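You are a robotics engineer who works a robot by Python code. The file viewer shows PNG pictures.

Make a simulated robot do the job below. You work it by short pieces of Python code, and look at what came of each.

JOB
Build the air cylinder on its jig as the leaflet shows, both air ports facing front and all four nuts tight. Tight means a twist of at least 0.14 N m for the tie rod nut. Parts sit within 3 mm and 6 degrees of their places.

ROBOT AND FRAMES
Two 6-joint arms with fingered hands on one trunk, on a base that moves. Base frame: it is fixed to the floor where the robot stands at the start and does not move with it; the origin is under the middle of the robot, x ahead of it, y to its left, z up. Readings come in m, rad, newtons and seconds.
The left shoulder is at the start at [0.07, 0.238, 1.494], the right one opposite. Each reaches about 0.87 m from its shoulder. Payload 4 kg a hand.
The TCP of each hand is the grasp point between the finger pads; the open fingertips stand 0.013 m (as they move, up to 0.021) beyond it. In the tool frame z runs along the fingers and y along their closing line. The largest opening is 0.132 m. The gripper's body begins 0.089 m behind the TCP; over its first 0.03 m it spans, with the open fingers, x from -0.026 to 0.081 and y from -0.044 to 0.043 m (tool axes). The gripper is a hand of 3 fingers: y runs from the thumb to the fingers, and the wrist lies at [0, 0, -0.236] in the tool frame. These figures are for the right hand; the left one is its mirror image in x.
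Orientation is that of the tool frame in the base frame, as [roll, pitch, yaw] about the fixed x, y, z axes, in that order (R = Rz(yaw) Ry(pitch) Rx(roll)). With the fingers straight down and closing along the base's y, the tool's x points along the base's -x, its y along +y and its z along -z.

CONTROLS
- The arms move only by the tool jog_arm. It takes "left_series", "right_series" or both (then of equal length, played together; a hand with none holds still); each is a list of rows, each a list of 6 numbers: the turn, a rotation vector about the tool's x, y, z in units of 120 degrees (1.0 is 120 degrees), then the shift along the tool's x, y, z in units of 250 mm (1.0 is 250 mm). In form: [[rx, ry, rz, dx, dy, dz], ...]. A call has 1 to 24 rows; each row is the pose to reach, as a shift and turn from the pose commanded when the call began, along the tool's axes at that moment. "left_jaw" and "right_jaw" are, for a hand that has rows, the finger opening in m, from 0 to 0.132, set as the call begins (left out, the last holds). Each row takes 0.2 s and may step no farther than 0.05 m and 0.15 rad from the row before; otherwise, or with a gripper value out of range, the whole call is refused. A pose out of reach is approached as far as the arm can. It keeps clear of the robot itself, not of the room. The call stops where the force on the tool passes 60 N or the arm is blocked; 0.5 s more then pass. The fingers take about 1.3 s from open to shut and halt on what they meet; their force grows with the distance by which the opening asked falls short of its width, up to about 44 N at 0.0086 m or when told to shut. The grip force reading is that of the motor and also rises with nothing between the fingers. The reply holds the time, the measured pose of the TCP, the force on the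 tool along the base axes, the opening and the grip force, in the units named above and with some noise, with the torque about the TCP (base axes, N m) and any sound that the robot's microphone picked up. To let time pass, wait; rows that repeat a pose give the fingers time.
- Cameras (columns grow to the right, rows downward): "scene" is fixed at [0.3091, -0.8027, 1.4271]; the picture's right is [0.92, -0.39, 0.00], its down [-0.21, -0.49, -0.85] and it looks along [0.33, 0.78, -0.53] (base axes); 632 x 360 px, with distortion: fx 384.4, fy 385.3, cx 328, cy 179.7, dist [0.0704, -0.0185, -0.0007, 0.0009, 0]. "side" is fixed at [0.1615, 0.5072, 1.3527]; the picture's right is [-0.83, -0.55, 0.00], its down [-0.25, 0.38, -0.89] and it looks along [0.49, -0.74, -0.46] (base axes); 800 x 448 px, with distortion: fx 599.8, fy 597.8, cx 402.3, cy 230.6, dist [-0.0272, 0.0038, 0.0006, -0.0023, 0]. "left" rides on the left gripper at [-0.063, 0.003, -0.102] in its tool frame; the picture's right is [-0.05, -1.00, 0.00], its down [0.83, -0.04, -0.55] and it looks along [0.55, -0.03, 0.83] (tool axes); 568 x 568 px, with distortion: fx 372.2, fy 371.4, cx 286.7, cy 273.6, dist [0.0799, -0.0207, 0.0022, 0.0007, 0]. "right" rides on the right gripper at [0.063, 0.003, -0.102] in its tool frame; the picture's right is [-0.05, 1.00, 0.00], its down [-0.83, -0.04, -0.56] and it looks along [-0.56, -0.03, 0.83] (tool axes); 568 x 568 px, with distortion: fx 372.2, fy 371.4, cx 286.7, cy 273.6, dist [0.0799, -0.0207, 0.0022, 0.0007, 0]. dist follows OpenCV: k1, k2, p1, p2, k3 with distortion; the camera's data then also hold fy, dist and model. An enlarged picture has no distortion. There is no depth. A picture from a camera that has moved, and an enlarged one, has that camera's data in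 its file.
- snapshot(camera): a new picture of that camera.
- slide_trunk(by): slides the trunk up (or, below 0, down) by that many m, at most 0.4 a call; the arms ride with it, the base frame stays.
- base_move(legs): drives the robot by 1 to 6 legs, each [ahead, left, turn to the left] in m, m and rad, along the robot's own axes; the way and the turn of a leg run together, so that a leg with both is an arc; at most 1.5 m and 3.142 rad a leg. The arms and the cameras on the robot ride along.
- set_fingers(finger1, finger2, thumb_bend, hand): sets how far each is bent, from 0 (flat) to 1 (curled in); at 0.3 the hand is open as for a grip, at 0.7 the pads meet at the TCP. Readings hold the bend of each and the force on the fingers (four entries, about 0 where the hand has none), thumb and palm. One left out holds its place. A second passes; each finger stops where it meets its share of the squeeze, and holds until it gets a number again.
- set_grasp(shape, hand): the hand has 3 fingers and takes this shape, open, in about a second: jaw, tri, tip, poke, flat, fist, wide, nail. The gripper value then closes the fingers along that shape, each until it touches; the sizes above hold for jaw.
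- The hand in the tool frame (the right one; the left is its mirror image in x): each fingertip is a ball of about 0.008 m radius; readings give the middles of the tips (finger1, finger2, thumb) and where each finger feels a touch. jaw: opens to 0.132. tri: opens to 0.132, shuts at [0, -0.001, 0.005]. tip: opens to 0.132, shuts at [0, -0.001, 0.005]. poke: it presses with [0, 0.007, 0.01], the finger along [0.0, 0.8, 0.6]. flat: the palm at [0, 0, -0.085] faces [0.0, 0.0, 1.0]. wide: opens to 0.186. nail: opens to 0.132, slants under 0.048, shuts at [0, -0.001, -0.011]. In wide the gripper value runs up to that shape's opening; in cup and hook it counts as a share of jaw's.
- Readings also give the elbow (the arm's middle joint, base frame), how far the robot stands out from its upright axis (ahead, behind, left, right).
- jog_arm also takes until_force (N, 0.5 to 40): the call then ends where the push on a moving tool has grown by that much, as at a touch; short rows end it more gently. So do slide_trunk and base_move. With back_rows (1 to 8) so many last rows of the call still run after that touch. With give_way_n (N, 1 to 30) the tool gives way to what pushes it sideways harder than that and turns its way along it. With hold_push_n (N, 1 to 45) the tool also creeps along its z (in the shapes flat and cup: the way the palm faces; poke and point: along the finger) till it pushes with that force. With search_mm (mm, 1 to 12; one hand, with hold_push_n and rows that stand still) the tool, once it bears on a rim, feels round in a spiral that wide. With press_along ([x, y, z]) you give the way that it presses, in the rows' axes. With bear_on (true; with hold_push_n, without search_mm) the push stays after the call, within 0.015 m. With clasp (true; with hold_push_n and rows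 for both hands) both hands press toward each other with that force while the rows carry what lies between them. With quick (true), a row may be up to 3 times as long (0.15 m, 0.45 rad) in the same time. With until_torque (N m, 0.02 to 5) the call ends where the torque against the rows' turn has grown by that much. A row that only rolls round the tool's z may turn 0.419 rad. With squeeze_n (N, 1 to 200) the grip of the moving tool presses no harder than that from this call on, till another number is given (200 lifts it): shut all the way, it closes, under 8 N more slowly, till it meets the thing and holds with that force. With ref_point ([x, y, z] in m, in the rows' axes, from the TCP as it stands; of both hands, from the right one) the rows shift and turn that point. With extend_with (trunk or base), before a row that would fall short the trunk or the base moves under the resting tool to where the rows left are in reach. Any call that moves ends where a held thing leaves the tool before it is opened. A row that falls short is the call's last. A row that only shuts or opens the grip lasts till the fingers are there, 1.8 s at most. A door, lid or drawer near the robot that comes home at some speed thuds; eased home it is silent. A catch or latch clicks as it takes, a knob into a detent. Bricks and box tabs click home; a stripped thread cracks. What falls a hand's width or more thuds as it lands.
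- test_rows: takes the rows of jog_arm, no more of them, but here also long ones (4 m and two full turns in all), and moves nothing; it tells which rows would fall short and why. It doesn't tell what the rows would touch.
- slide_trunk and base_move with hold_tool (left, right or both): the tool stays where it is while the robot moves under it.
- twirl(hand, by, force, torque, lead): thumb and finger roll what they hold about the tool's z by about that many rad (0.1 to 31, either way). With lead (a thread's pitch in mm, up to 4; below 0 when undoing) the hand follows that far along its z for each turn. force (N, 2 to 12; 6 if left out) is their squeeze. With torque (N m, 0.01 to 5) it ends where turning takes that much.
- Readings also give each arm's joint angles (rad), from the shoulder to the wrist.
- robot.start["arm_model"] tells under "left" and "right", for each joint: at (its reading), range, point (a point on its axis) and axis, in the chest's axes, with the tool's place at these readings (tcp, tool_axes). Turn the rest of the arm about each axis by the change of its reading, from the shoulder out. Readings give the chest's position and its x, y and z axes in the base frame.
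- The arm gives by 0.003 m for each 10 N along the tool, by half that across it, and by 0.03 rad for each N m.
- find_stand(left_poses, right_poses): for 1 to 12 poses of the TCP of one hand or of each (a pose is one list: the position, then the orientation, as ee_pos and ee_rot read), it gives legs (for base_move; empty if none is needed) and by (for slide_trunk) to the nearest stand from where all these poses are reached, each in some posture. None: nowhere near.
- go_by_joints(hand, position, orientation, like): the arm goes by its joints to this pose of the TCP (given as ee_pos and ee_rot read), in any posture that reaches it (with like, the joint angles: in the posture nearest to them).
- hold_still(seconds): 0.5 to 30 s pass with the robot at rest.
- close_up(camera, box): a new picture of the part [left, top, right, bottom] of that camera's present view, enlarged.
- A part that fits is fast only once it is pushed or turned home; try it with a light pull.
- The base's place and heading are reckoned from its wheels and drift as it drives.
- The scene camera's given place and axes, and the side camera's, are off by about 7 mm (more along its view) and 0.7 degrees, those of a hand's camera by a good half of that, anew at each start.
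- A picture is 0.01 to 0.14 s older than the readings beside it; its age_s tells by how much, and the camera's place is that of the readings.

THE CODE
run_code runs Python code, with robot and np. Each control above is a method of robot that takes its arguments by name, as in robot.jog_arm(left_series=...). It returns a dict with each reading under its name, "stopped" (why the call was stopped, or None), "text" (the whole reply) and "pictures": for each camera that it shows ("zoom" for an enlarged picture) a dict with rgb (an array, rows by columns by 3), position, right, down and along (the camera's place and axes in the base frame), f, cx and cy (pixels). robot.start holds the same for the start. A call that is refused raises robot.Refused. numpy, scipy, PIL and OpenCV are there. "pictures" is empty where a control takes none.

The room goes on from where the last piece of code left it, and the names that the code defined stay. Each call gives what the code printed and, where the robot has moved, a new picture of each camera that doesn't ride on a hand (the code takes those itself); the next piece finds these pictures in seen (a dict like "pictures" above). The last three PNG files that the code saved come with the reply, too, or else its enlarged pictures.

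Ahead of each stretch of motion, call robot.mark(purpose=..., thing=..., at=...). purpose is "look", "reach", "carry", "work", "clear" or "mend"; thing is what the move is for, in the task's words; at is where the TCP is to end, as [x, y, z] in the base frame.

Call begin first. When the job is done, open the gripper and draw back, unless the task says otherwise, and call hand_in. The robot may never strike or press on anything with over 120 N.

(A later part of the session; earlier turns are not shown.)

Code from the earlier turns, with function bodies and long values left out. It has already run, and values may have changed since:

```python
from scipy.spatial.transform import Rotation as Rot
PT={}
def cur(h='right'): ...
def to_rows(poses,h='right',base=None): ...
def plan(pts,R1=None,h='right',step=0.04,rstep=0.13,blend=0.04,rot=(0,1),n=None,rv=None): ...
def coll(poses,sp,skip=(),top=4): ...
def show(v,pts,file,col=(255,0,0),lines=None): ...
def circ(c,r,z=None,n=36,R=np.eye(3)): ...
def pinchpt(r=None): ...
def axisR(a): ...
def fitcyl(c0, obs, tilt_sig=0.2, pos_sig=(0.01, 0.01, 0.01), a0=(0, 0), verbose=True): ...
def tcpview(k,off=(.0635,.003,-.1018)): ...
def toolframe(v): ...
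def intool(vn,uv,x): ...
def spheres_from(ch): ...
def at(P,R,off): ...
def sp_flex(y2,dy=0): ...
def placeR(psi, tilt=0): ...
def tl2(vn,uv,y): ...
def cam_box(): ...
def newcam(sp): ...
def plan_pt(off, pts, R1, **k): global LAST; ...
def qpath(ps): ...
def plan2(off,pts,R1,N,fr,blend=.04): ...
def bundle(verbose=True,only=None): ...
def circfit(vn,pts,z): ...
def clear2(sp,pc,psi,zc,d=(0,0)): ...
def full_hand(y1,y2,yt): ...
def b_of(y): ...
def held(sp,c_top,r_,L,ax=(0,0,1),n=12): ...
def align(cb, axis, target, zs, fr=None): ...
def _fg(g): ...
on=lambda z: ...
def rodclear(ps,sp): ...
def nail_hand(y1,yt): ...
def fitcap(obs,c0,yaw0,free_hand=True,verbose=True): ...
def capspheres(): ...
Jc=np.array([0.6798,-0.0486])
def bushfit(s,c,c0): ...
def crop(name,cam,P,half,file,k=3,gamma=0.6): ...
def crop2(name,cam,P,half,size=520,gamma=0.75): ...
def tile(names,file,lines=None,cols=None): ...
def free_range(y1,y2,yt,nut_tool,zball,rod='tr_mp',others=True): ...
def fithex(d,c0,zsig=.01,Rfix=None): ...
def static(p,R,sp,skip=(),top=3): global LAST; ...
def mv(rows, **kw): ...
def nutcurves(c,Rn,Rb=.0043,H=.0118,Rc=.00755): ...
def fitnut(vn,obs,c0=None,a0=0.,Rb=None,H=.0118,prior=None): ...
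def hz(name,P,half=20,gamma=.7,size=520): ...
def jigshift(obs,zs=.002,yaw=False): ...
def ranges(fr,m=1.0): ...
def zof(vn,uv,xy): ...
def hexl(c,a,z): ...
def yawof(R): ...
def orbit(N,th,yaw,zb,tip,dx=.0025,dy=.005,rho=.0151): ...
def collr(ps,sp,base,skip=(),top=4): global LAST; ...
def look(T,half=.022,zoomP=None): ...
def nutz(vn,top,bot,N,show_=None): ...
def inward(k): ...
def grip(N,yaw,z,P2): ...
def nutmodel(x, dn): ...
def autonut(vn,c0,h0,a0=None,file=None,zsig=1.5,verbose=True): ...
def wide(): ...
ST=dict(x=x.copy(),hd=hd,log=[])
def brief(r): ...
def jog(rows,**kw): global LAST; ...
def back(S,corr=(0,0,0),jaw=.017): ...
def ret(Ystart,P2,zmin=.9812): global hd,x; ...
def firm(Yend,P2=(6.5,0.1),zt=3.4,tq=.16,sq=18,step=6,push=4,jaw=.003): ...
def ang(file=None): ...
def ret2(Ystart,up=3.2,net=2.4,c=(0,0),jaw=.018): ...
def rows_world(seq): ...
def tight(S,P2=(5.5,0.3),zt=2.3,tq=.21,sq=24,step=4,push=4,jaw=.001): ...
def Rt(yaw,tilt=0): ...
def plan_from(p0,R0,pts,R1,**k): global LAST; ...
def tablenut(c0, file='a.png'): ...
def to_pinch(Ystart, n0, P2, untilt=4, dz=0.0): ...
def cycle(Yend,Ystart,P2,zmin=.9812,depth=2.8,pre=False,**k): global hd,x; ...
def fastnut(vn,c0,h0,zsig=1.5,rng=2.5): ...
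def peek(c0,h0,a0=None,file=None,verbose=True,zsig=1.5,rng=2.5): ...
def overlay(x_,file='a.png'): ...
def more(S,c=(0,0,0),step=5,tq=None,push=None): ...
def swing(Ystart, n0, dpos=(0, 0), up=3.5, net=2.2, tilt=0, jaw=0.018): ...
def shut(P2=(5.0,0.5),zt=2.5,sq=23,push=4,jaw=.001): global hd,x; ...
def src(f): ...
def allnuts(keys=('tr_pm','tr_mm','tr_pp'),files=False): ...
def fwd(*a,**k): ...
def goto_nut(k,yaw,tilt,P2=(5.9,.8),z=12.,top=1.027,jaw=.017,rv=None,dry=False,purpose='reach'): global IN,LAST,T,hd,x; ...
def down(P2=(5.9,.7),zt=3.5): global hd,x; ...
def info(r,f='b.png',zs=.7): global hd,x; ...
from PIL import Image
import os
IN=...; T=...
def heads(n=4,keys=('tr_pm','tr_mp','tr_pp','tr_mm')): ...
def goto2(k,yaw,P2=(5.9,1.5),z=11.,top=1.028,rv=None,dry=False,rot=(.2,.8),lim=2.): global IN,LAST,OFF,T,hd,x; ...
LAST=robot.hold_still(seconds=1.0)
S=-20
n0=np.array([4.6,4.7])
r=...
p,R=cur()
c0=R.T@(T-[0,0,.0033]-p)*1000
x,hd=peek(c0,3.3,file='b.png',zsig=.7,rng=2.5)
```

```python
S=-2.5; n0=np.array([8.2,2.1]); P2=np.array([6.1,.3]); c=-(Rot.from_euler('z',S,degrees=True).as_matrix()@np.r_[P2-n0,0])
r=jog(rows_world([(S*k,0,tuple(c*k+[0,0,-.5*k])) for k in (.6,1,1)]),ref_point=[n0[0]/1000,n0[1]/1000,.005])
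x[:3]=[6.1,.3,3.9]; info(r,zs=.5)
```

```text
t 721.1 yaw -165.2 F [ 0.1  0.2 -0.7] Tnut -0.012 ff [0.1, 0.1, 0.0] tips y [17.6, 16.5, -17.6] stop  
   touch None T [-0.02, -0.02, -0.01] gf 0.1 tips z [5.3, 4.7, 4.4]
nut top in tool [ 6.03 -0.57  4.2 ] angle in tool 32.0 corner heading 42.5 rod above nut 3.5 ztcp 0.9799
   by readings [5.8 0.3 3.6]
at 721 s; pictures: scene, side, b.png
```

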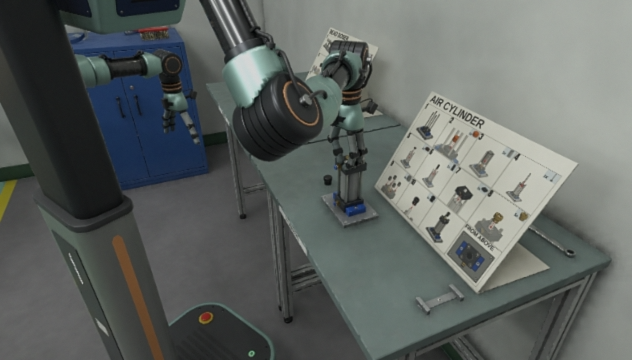

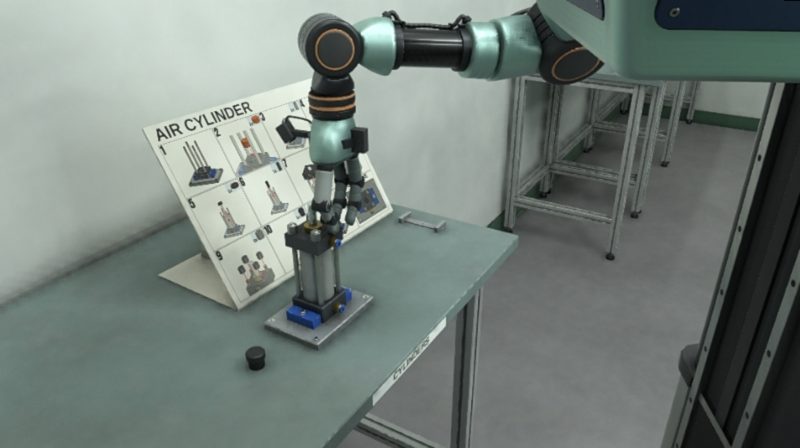

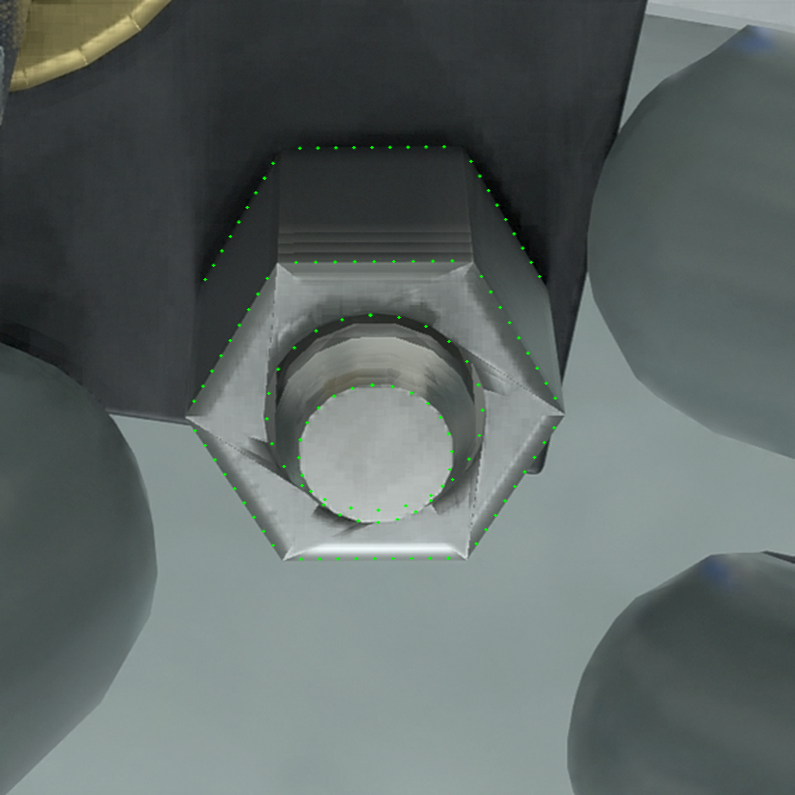

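```python
robot.mark(purpose='work',thing='tie rod nut',at=[float(v) for v in cur()[0]])
shut(P2=(6.2,0.0),zt=3.0,sq=22,push=4)
p,R=cur(); print(LAST['right_fingertips'],R.T@np.array(LAST['right_force']),(R.T@(T-[0,0,.0033]-p)*1000).round(1))
```

```text
t 722.9 yaw -165.2 F [-1.8  2.7  5.9] Tnut 0.011 ff [15.0, 0.0, 24.1] tips y [11.3, -4.2, -2.2] stop  
   touch [[0.0092, 0.0088, 0.0112], None, [0.0019, -0.0018, 0.0073]] 22.3
nut top in tool [7.43 2.15 4.5 ] angle in tool 34.9 corner heading 39.8 rod above nut 3.43 ztcp 0.9803
[[0.0119, 0.0113, 0.0058], [-0.0118, -0.0042, 0.0], [0.0002, -0.0022, 0.002]] [-1.0071 -3.1275 -5.8775] [6.2 2.6 4.1]
at 723 s; pictures: scene, side, b.png
```

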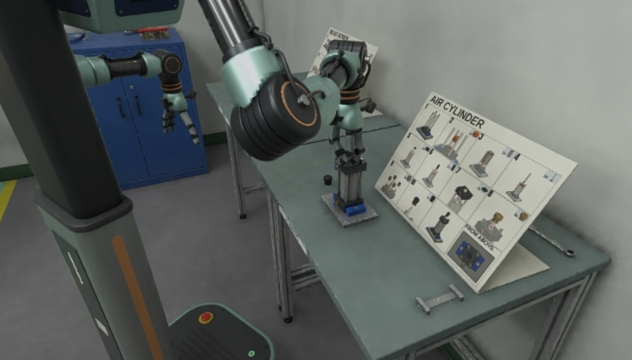

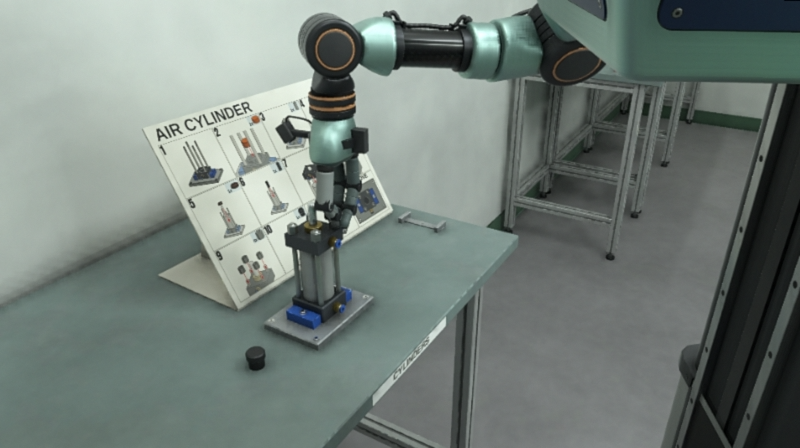

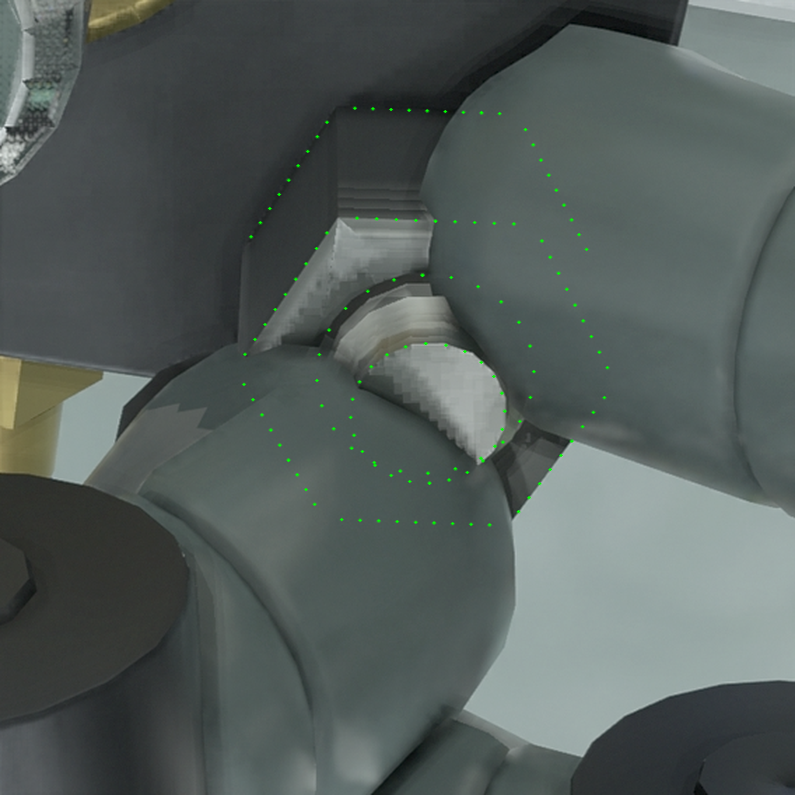

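```python
ST['ref']=[.0072,.002,.005]
r=jog(rows_world([(a,0,(-.2*min(1,a/10),0,.4)) for a in (4,8,12,16)]),ref_point=ST['ref'],until_torque=.24)
info(r); print(cur()[1].T@np.array(LAST['right_force']))
```

```text
t 724.3 yaw -177.0 F [0.  4.5 3.6] Tnut 0.057 ff [16.9, 0.1, 22.6] tips y [12.0, -7.0, 0.8] stop stopped in row 4 (right hand): the torque grew by the amount asked; th 
   touch [[0.0107, 0.0112, 0.0085], None, [0.0022, 0.0002, 0.0089]] T [0.1, 0.05, 0.09] gf 21.2 tips z [7.0, -2.8, 1.6]
nut top in tool [4.63 0.76 4.65] angle in tool 20.6 corner heading 42.4 rod above nut 2.66 ztcp 0.9812
   by readings [6.5 5.7 4.4]
[ 0.2636 -4.5457 -3.5323]
at 724 s; pictures: scene, side, b.png
```

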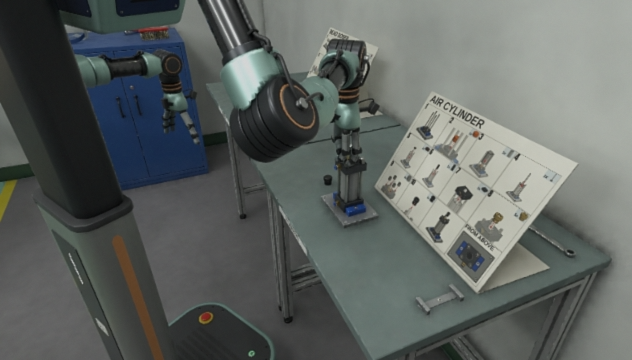

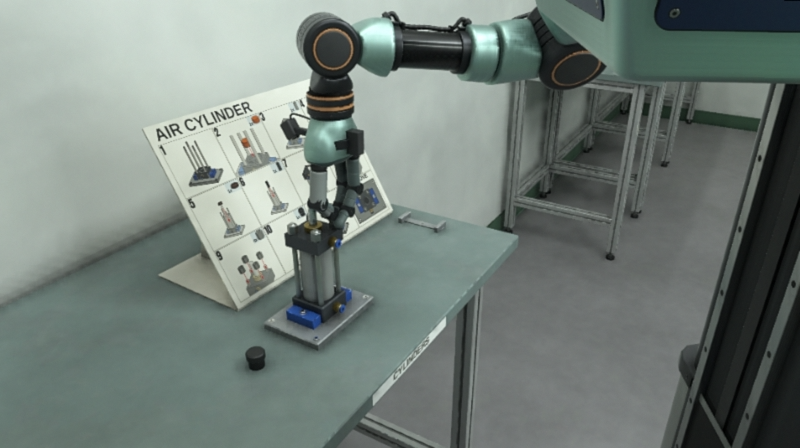

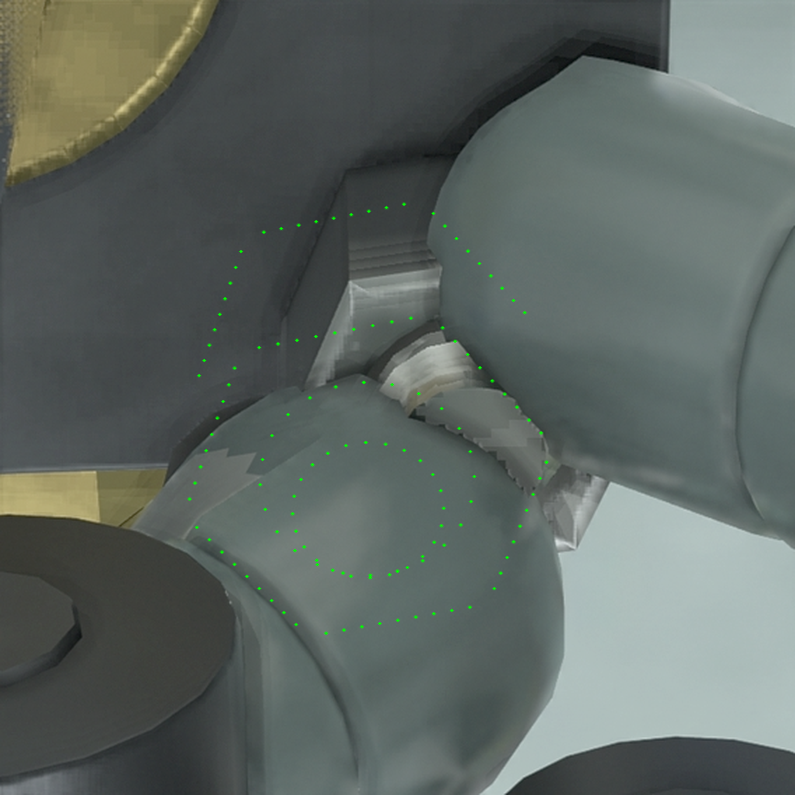

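```python
x,hd=peek([6.8,5.1,4.9],3.3,file='a.png',zsig=.5,rng=1.)
ST['ref']=[.007,.005,.005]
r=jog(rows_world([(2,0,(-.2,0,.5)),(4.5,0,(-.3,0,.8)),(4.5,0,(-.3,0,.8))]),ref_point=ST['ref'],until_torque=.25)
brief(r); print(r['right_ft_torque'],r.get('right_touch'),cur()[1].T@np.array(LAST['right_force']))
x,hd=peek([6.8,5.1,4.9],3.3,file='b.png',zsig=.5,rng=1.)
```

```text
nut top in tool [6.71 4.86 5.65] angle in tool 24.2 corner heading 38.8 rod above nut 3.46 ztcp 0.9814
  t 725.2 yaw 178.9 F [1.6 3.5 4.1] Tnut 0.218 ff [32.6, 0.1, 31.5] tips y [12.0, -7.0, 0.8] stop  
[0.1, -0.05, 0.25] [[0.0087, 0.0117, 0.0114], None, [0.0044, -0.0006, 0.0095]] [ 1.5665 -3.5986 -4.0269]
nut top in tool [6.65 4.96 5.58] angle in tool 20.4 corner heading 38.3 rod above nut 3.36 ztcp 0.9814
at 725 s; pictures: scene, side, a.png, b.png
```

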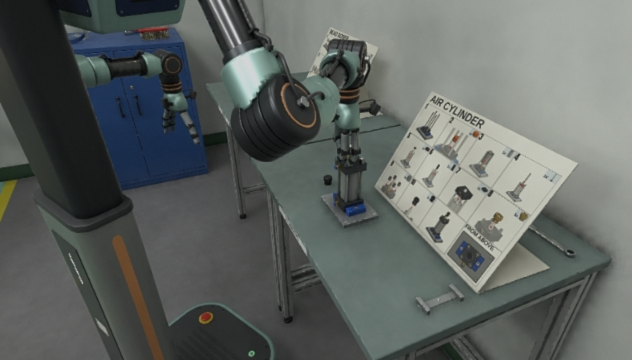

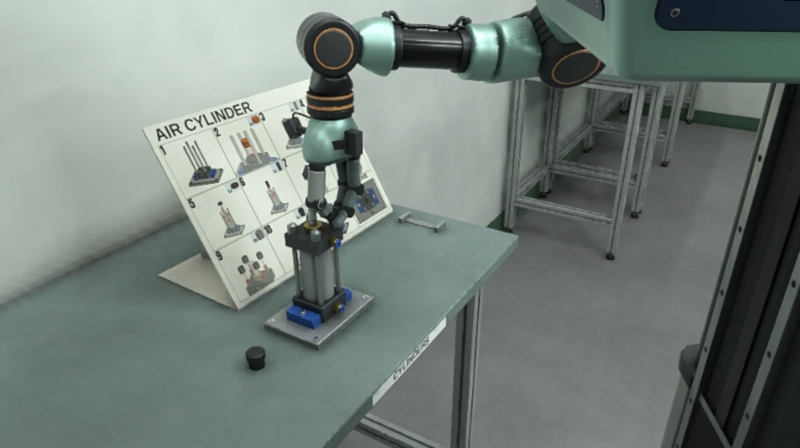

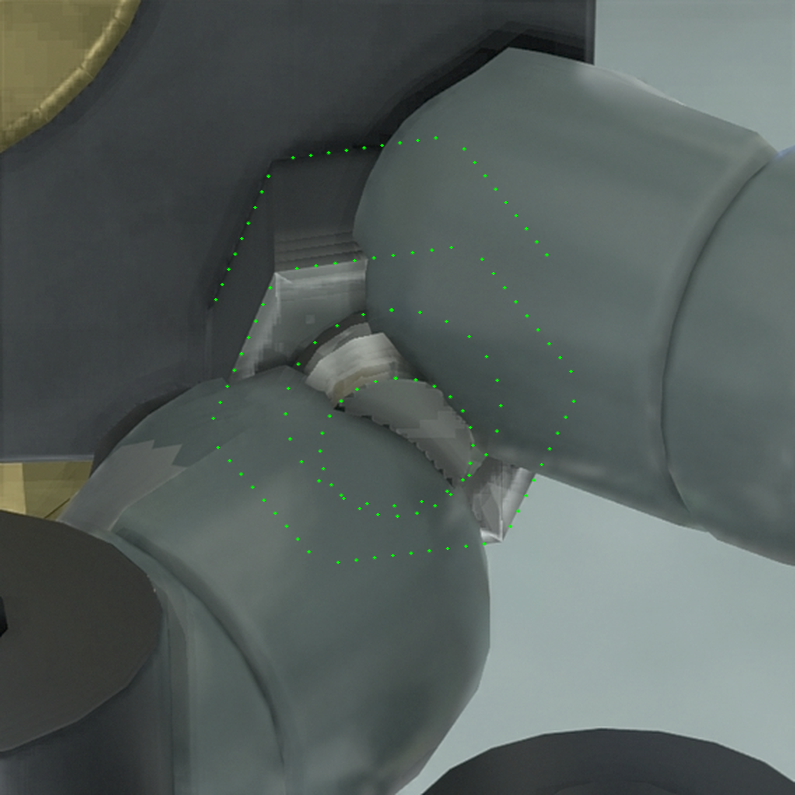

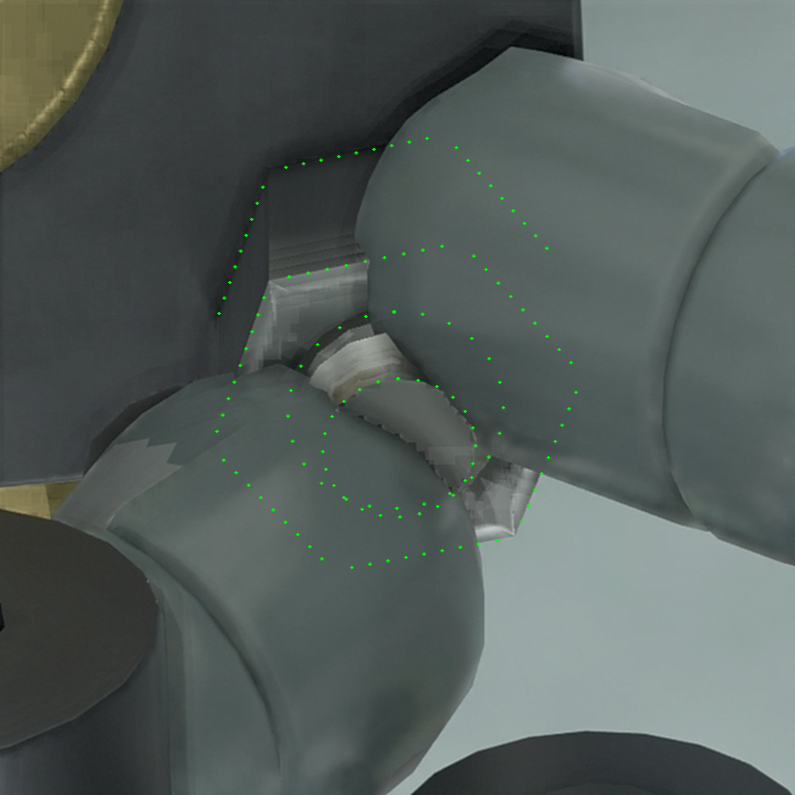

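```python
r=jog(rows_world([(1.5,0,(0,0,.3)),(1.5,0,(0,0,.3)),(1.5,0,(0,0,.3))]),ref_point=ST['ref'],until_torque=.12)
brief(r); print(r['right_ft_torque'],r.get('right_touch'),cur()[1].T@np.array(LAST['right_force']))
x,hd=peek([6.7,5.0,5.3],3.3,file='b.png',zsig=.5,rng=1.)
```

```text
t 725.8 yaw 177.0 F [0.8 3.7 4.7] Tnut 0.031 ff [17.0, 0.0, 22.4] tips y [12.0, -8.0, 0.6] stop  
[0.09, 0.03, 0.06] [[0.0102, 0.0117, 0.0093], None, [0.0038, 0.0001, 0.0079]] [ 0.6583 -3.8093 -4.6342]
nut top in tool [7.04 5.46 5.52] angle in tool 19.1 corner heading 37.8 rod above nut 4.16 ztcp 0.9806
at 726 s; pictures: scene, side, b.png
```

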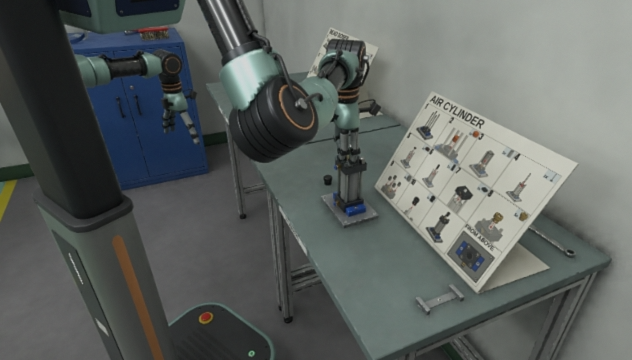

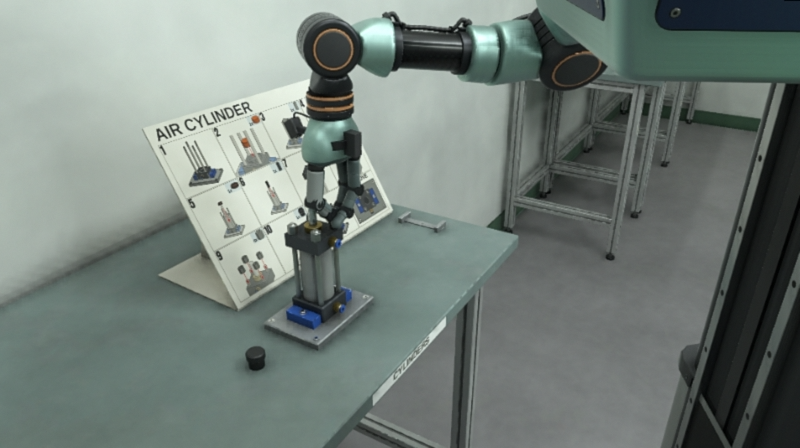

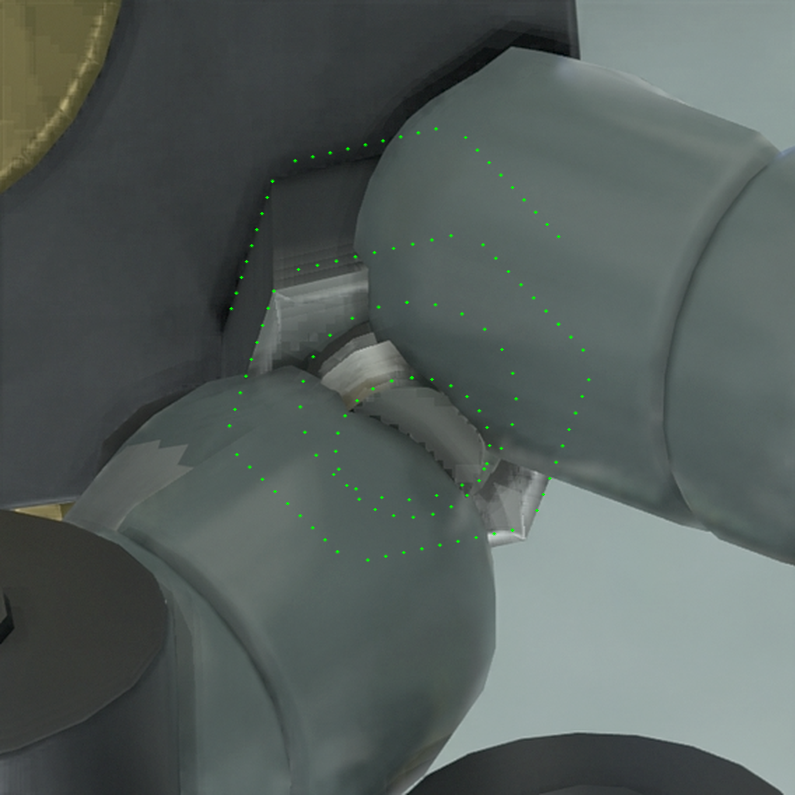

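```python
p,R=cur()
robot.mark(purpose='clear',thing='tie rod nut',at=[float(p[0]),float(p[1]),float(p[2]+.01)])
r=jog(rows_world([(0,0,(0,.7,-.5)),(0,0,(0,1.5,-2)),(-3,0,(0,2,-6)),(-10,0,(0,2,-10))]),jaw=.017,squeeze_n=14,ref_point=ST['ref'])
brief(r); print(r.get('right_touch'))
p,R=cur(); c0=R.T@(T-[0,0,.0033]-p)*1000; print(c0); x,hd=peek(c0-[.3,.5,0],3.3,file='b.png',zsig=1.,rng=3)
OFF=x[:3]-c0; print(OFF)
print(allnuts(('tr_pm','tr_mp','tr_pp')))
r=robot.snapshot(camera='right'); Image.fromarray(r['pictures']['right']['rgb']).resize((1136,1136),Image.LANCZOS).save('r.png')
```

```text
t 728.5 yaw -173.2 F [-0.1 -0.2 -0.2] Tnut -0.028 ff [0.1, 0.0, 0.0] tips y [17.4, 16.9, -17.9] stop  
None
[ 6.9902  2.1267 12.8231]
nut top in tool [ 6.39  0.93 14.25] angle in tool 28.2 corner heading 38.8 rod above nut 3.3 ztcp 0.9901
[-0.6009 -1.1962  1.425 ]
[('tr_pm', np.float64(0.3), np.float64(3.14), [0.3, -0.3, -0.3]), ('tr_mp', np.float64(2.3), np.float64(2.82), [-1.1, -1.2, 2.3]), ('tr_pp', np.float64(39.0), np.float64(3.9), [0.2, -0.8, 2.0])]
at 729 s; pictures: scene, side, b.png, r.png
```

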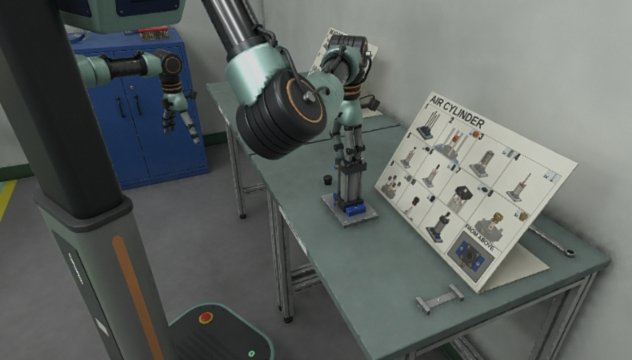

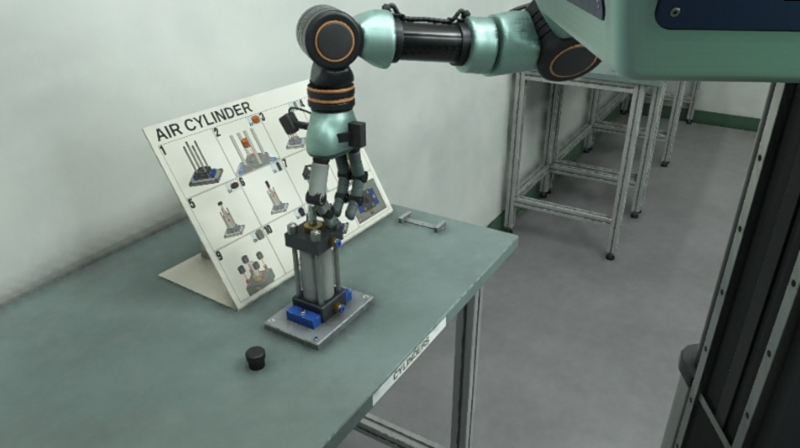

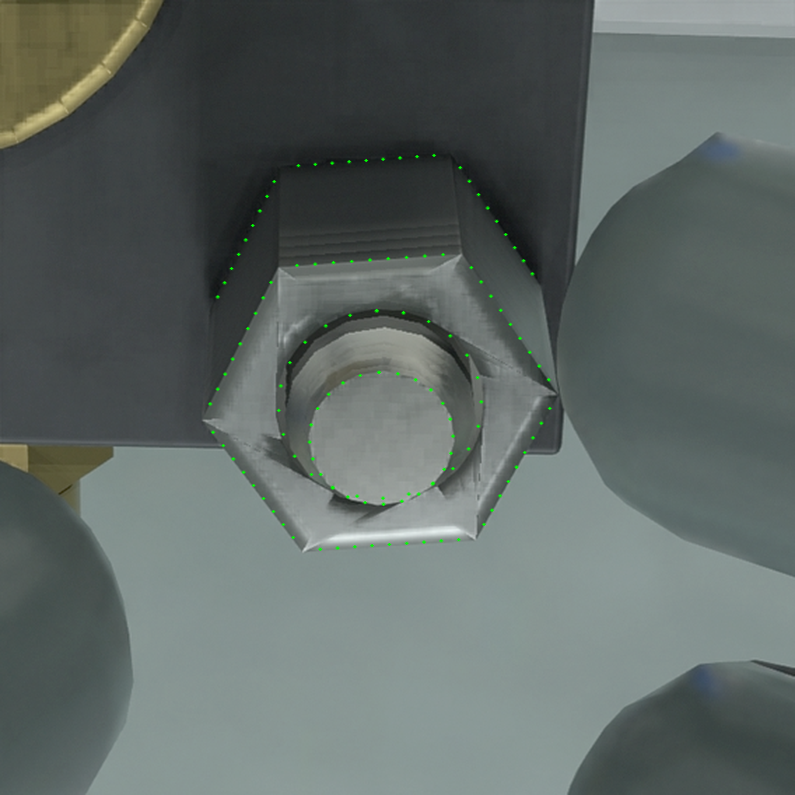

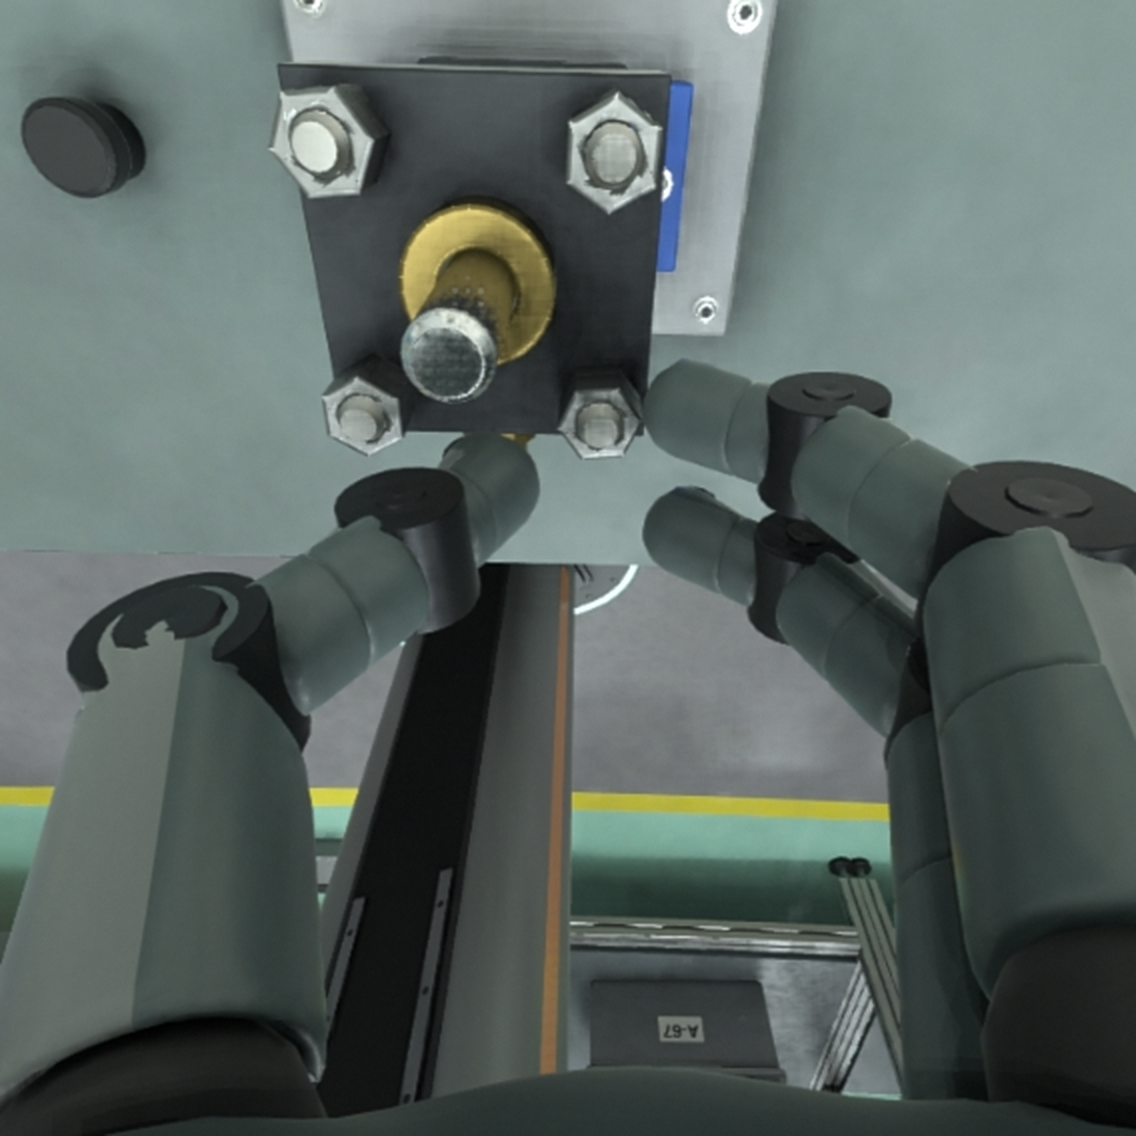

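```python
LAST=robot.hold_still(seconds=0.5); brief(LAST)
p,R=cur(); keys=('tr_mm','tr_pm','tr_mp','tr_pp'); res={}
ims=[]
for k in keys:
    c0=R.T@(PT[k]-[0,0,.0033]-p)*1000+[-.3,-1.1,.3]
    x_,h_=peek(c0,3.3,verbose=False,zsig=.6,rng=2); overlay(x_,'t.png'); ims.append(Image.open('t.png').resize((600,600)).copy()); res[k]=x_
    print(k,round(h_,1),x_.round(2),(x_[:3]-c0).round(2))
W=Image.new('RGB',(1200,1200))
for i,im in enumerate(ims): W.paste(im,((i%2)*600,(i//2)*600))
W.save('all.png'); os.remove('t.png')
```

```text
t 729.1 yaw -173.2 F [-0.9  0.2  0.3] Tnut 0.002 ff [0.1, 0.0, 0.0] tips y [17.4, 16.9, -17.9] stop  
tr_mm 38.2 [ 6.23  1.25 14.42 28.65  3.34] [-0.01 -0.13  0.9 ]
tr_pm 0.2 [47.5   4.52 14.25  6.68  3.18] [ 0.31 -0.23  0.52]
tr_mp 1.6 [  9.45 -40.05  14.83   5.32   3.14] [ 0.07 -0.29  0.82]
tr_pp 38.5 [ 50.8  -36.57  14.37  28.42   3.12] [ 0.38 -0.14  0.22]
at 729 s; pictures: scene, side, all.png
```

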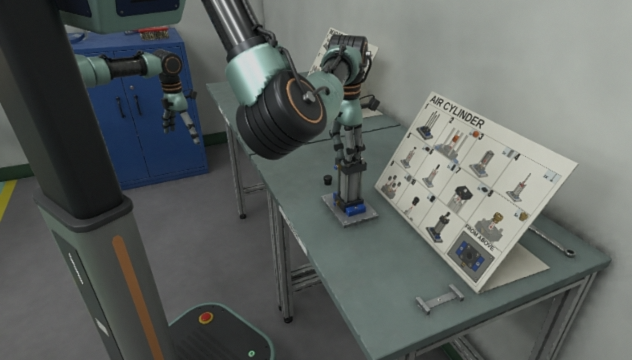

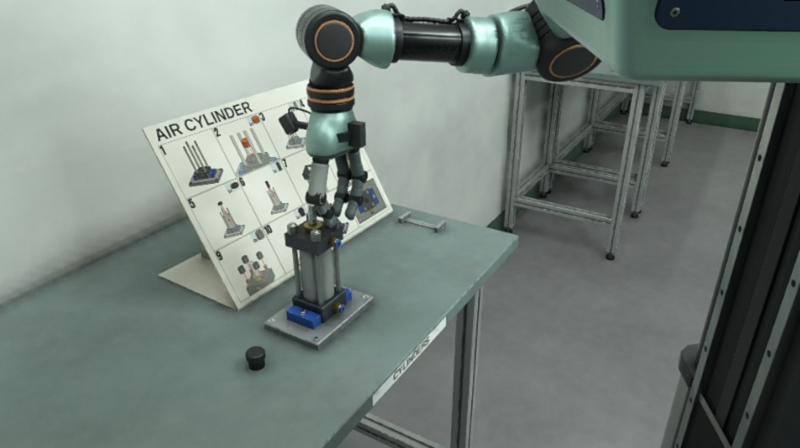

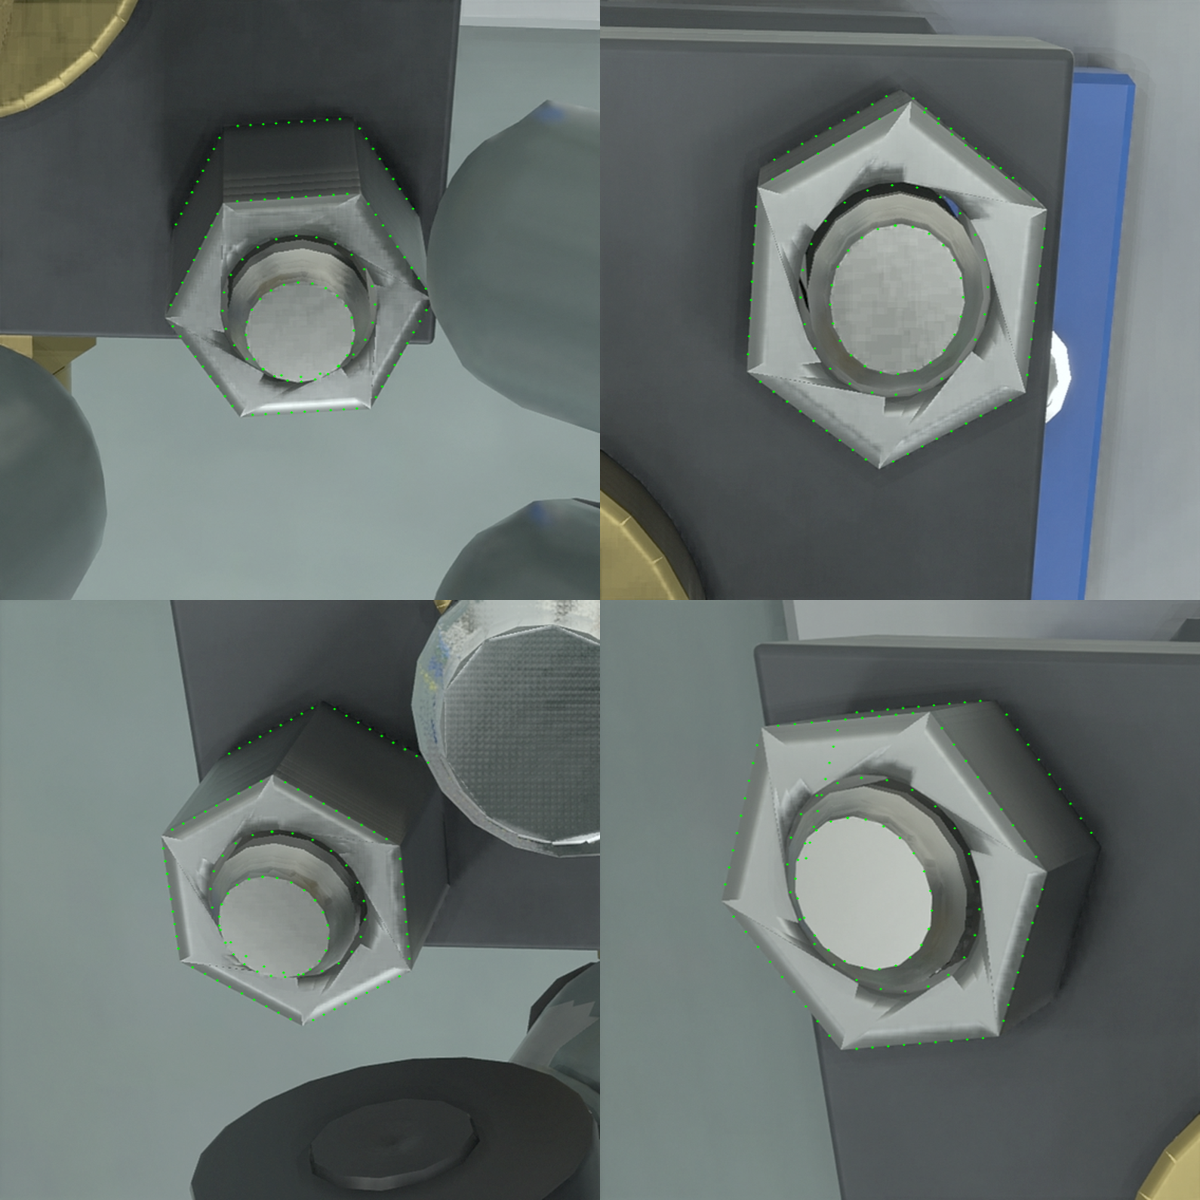

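```python
def goto3(k,yaw,P2=(5.9,1.2),z=11.,top=1.028,rv=None,dry=False,rot=(.15,.85),lim=2.):
    global T,IN,x,hd,LAST,OFF
    p,R=cur(); Tn_=PT[k].copy(); R1=Rt(yaw,0); p1=at(Tn_-[0,0,.0033-z/1000],R1,np.r_[P2[0],P2[1],0]/1000)
    y0=np.degrees(yawof(R)); y0=y0-360 if y0>140 else y0
    rv=np.array([0,0,np.radians(yaw-y0)]); 
    Rr=Rot.from_rotvec(rv).as_matrix()@R; fix=Rot.from_matrix(R1@Rr.T).as_rotvec()
    # rise first, then cross and turn, then sink
    a=plan([np.r_[p[:2],top]],None,step=.025,n=2)
    n=max(5,int(np.ceil(abs(rv[2])/.40))+1); f=np.linspace(0,1,n+1)[1:]
    ps=[(np.r_[p[:2],p[2]+.4*(top-p[2])],R),(np.r_[p[:2],top-.003],R)]
    for s in f: ps.append((np.r_[p[:2]+(p1[:2]-p[:2])*s,top+.004*np.sin(np.pi*s)-.003*(s==1)],Rot.from_rotvec(fix*s).as_matrix()@Rot.from_rotvec(rv*s).as_matrix()@R))
    ps+=[(np.r_[p1[:2],p1[2]+(top-p1[2])*s],R1) for s in (.55,.2,0)]
    sp=full_hand(17.5,17,-17.5); print(len(ps)); c=coll(ps,sp,top=6); qpath(ps)
    if dry or c<lim: print(robot.test_rows(right_series=to_rows(ps))['text']); return ps
    robot.mark(purpose='reach',thing='tie rod nut',at=[float(v) for v in p1-[0,0,(z-3)/1000]])
    LAST=robot.jog_arm(right_series=to_rows(ps),right_jaw=.017,quick=True); T=Tn_; IN=np.degrees(np.arctan2(*(Jc-T[:2])[::-1])); brief(LAST)
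    p,R=cur(); c0=R.T@(T-[0,0,.0033]-p)*1000; print(c0); x,hd=peek(c0-[.4,1.2,0],3.3,file='b.png',zsig=.6,rng=3); OFF=x[:3]-c0
goto2('tr_pm',-27,dry=True,rot=(.12,.88))
```

```text
Traceback (most recent call last):
  File "code379", line 18, in <module>
    goto2('tr_pm',-27,dry=True,rot=(.12,.88))
    ~~~~~^^^^^^^^^^^^^^^^^^^^^^^^^^^^^^^^^^^^
  File "code349", line 4, in goto2
    ps=plan([np.r_[p[:2],top+.004],np.r_[p1[:2],top+.004],p1],R1,blend=.018,rot=rot,step=.03,rstep=.145,rv=rv)
  File "code19", line 36, in plan
    assert ds<0.0495 and dr<0.149,(ds,dr)
           ^^^^^^^^^^^^^^^^^^^^^^
AssertionError: (np.float64(0.005666273493167566), np.float64(0.1498676620092693))
at 729 s; pictures: none, as the robot has not moved
```

```python
def goto3(k,yaw,P2=(5.9,1.2),z=11.,top=1.028,dry=False,lim=2.):
    global T,IN,x,hd,LAST,OFF
    p,R=cur(); Tn_=PT[k].copy(); R1=Rt(yaw,0); p1=at(Tn_-[0,0,.0033-z/1000],R1,np.r_[P2[0],P2[1],0]/1000)
    y0=np.degrees(yawof(R)); y0=y0-360 if y0>140 else y0
    rv=np.array([0,0,np.radians(yaw-y0)]); fix=Rot.from_matrix(R1@(Rot.from_rotvec(rv).as_matrix()@R).T).as_rotvec()
    n=max(5,int(np.ceil(abs(rv[2])/.146))); f=np.linspace(0,1,n+1)[1:]
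    ps=[(np.r_[p[:2],p[2]+.3*(top-p[2])],R),(np.r_[p[:2],top-.008],R)]
    for s in f:
        e=s*s*(3-2*s); ps.append((np.r_[p[:2]+(p1[:2]-p[:2])*e,top-.003+.006*np.sin(np.pi*s)],Rot.from_rotvec(fix*s).as_matrix()@Rot.from_rotvec(rv*s).as_matrix()@R))
    ps+=[(np.r_[p1[:2],p1[2]+(top-p1[2])*s],R1) for s in (.55,.2,0)]
    sp=full_hand(17.5,17,-17.5); print(len(ps)); c=coll(ps,sp,top=6); qpath(ps)
    if dry or c<lim: print(robot.test_rows(right_series=to_rows(ps))['text']); return False
    robot.mark(purpose='reach',thing='tie rod nut',at=[float(v) for v in p1-[0,0,(z-3)/1000]])
    LAST=robot.jog_arm(right_series=to_rows(ps),right_jaw=.017); T=Tn_; IN=np.degrees(np.arctan2(*(Jc-T[:2])[::-1])); brief(LAST)
    p,R=cur(); c0=R.T@(T-[0,0,.0033]-p)*1000; print(c0); x,hd=peek(c0-[.4,1.2,0],3.3,file='b.png',zsig=.6,rng=3); OFF=x[:3]-c0
    return True
if goto3('tr_pm',-27): print(allnuts(('tr_mm','tr_mp','tr_pp')))
```

```text
23
clearance [('nut_pm', (3.4, 'f1', 22)), ('tr_pm', (4.9, 'th', 22)), ('bushJ', (5.7, 'f1', 22)), ('tr_mm', (6.5, 'f1', 0)), ('nut_mm', (6.5, 'f1', 0)), ('nut_pp', (8.1, 'f1', 22))]
q min [-0.33  0.68  0.    1.97  0.67 -1.76 -0.32  0.  ] max [-0.16  0.84  0.    2.22  0.83 -1.69  2.44  0.  ] max step [0.01 0.07 0.   0.04 0.07 0.02 0.15 0.  ]
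  t 734.1 yaw -27.0 F [ 0.3 -0.3  0. ] Tnut -0.069 ff [0.0, 0.0, 0.0] tips y [17.4, 16.9, -17.9] stop  
[ 6.7535  2.1994 11.4691]
nut top in tool [ 5.17  1.15 11.54] angle in tool 32.7 corner heading 0.2 rod above nut 3.22 ztcp 0.9875
[('tr_mm', np.float64(38.3), np.float64(3.26), [-0.1, -0.2, 0.3]), ('tr_mp', np.float64(1.7), np.float64(3.18), [-0.1, -0.2, 0.4]), ('tr_pp', np.float64(38.3), np.float64(3.28), [-0.0, -0.2, 0.1])]
at 734 s; pictures: scene, side, b.png
```

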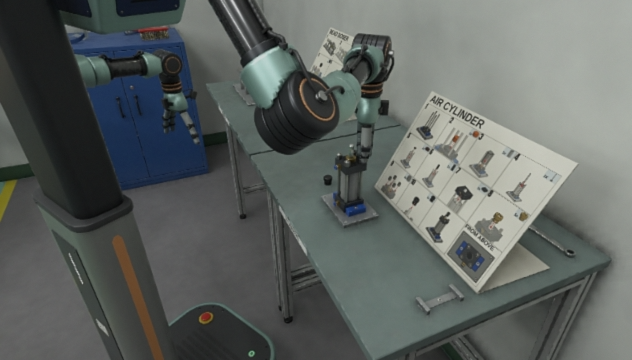

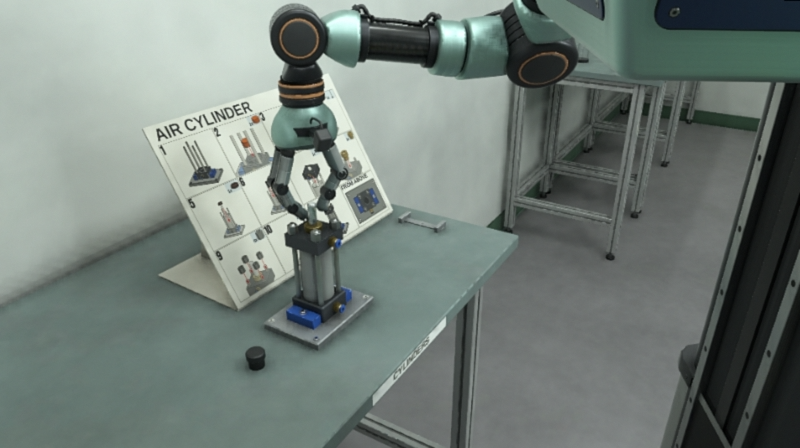

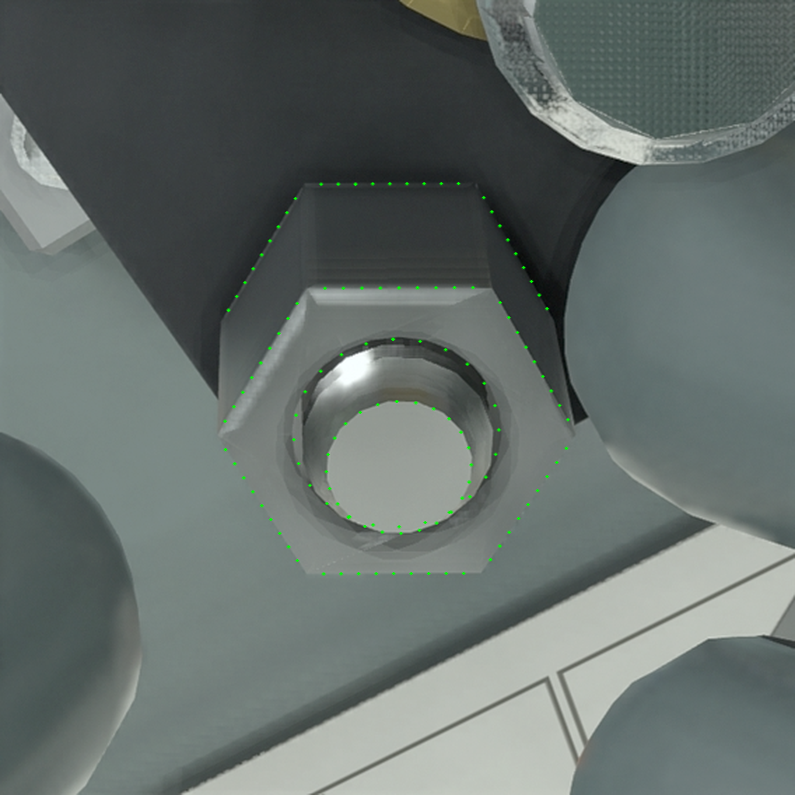

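```python
down(P2=(5.9,0.2),zt=4.0)
p,R=cur(); print((R.T@(T-[0,0,.0033]-p)*1000).round(1))
```

```text
t 735.0 yaw -27.0 F [-0.1 -0.2 -0.3] Tnut 0.018 ff [0.0, 0.0, 0.1] tips y [17.4, 16.9, -17.9] stop  
nut top in tool [ 6.7  -0.46  3.4 ] angle in tool 32.7 corner heading 0.3 rod above nut 3.22 ztcp 0.9794
[5.9 1.6 3.6]
at 735 s; pictures: scene, side, b.png
```

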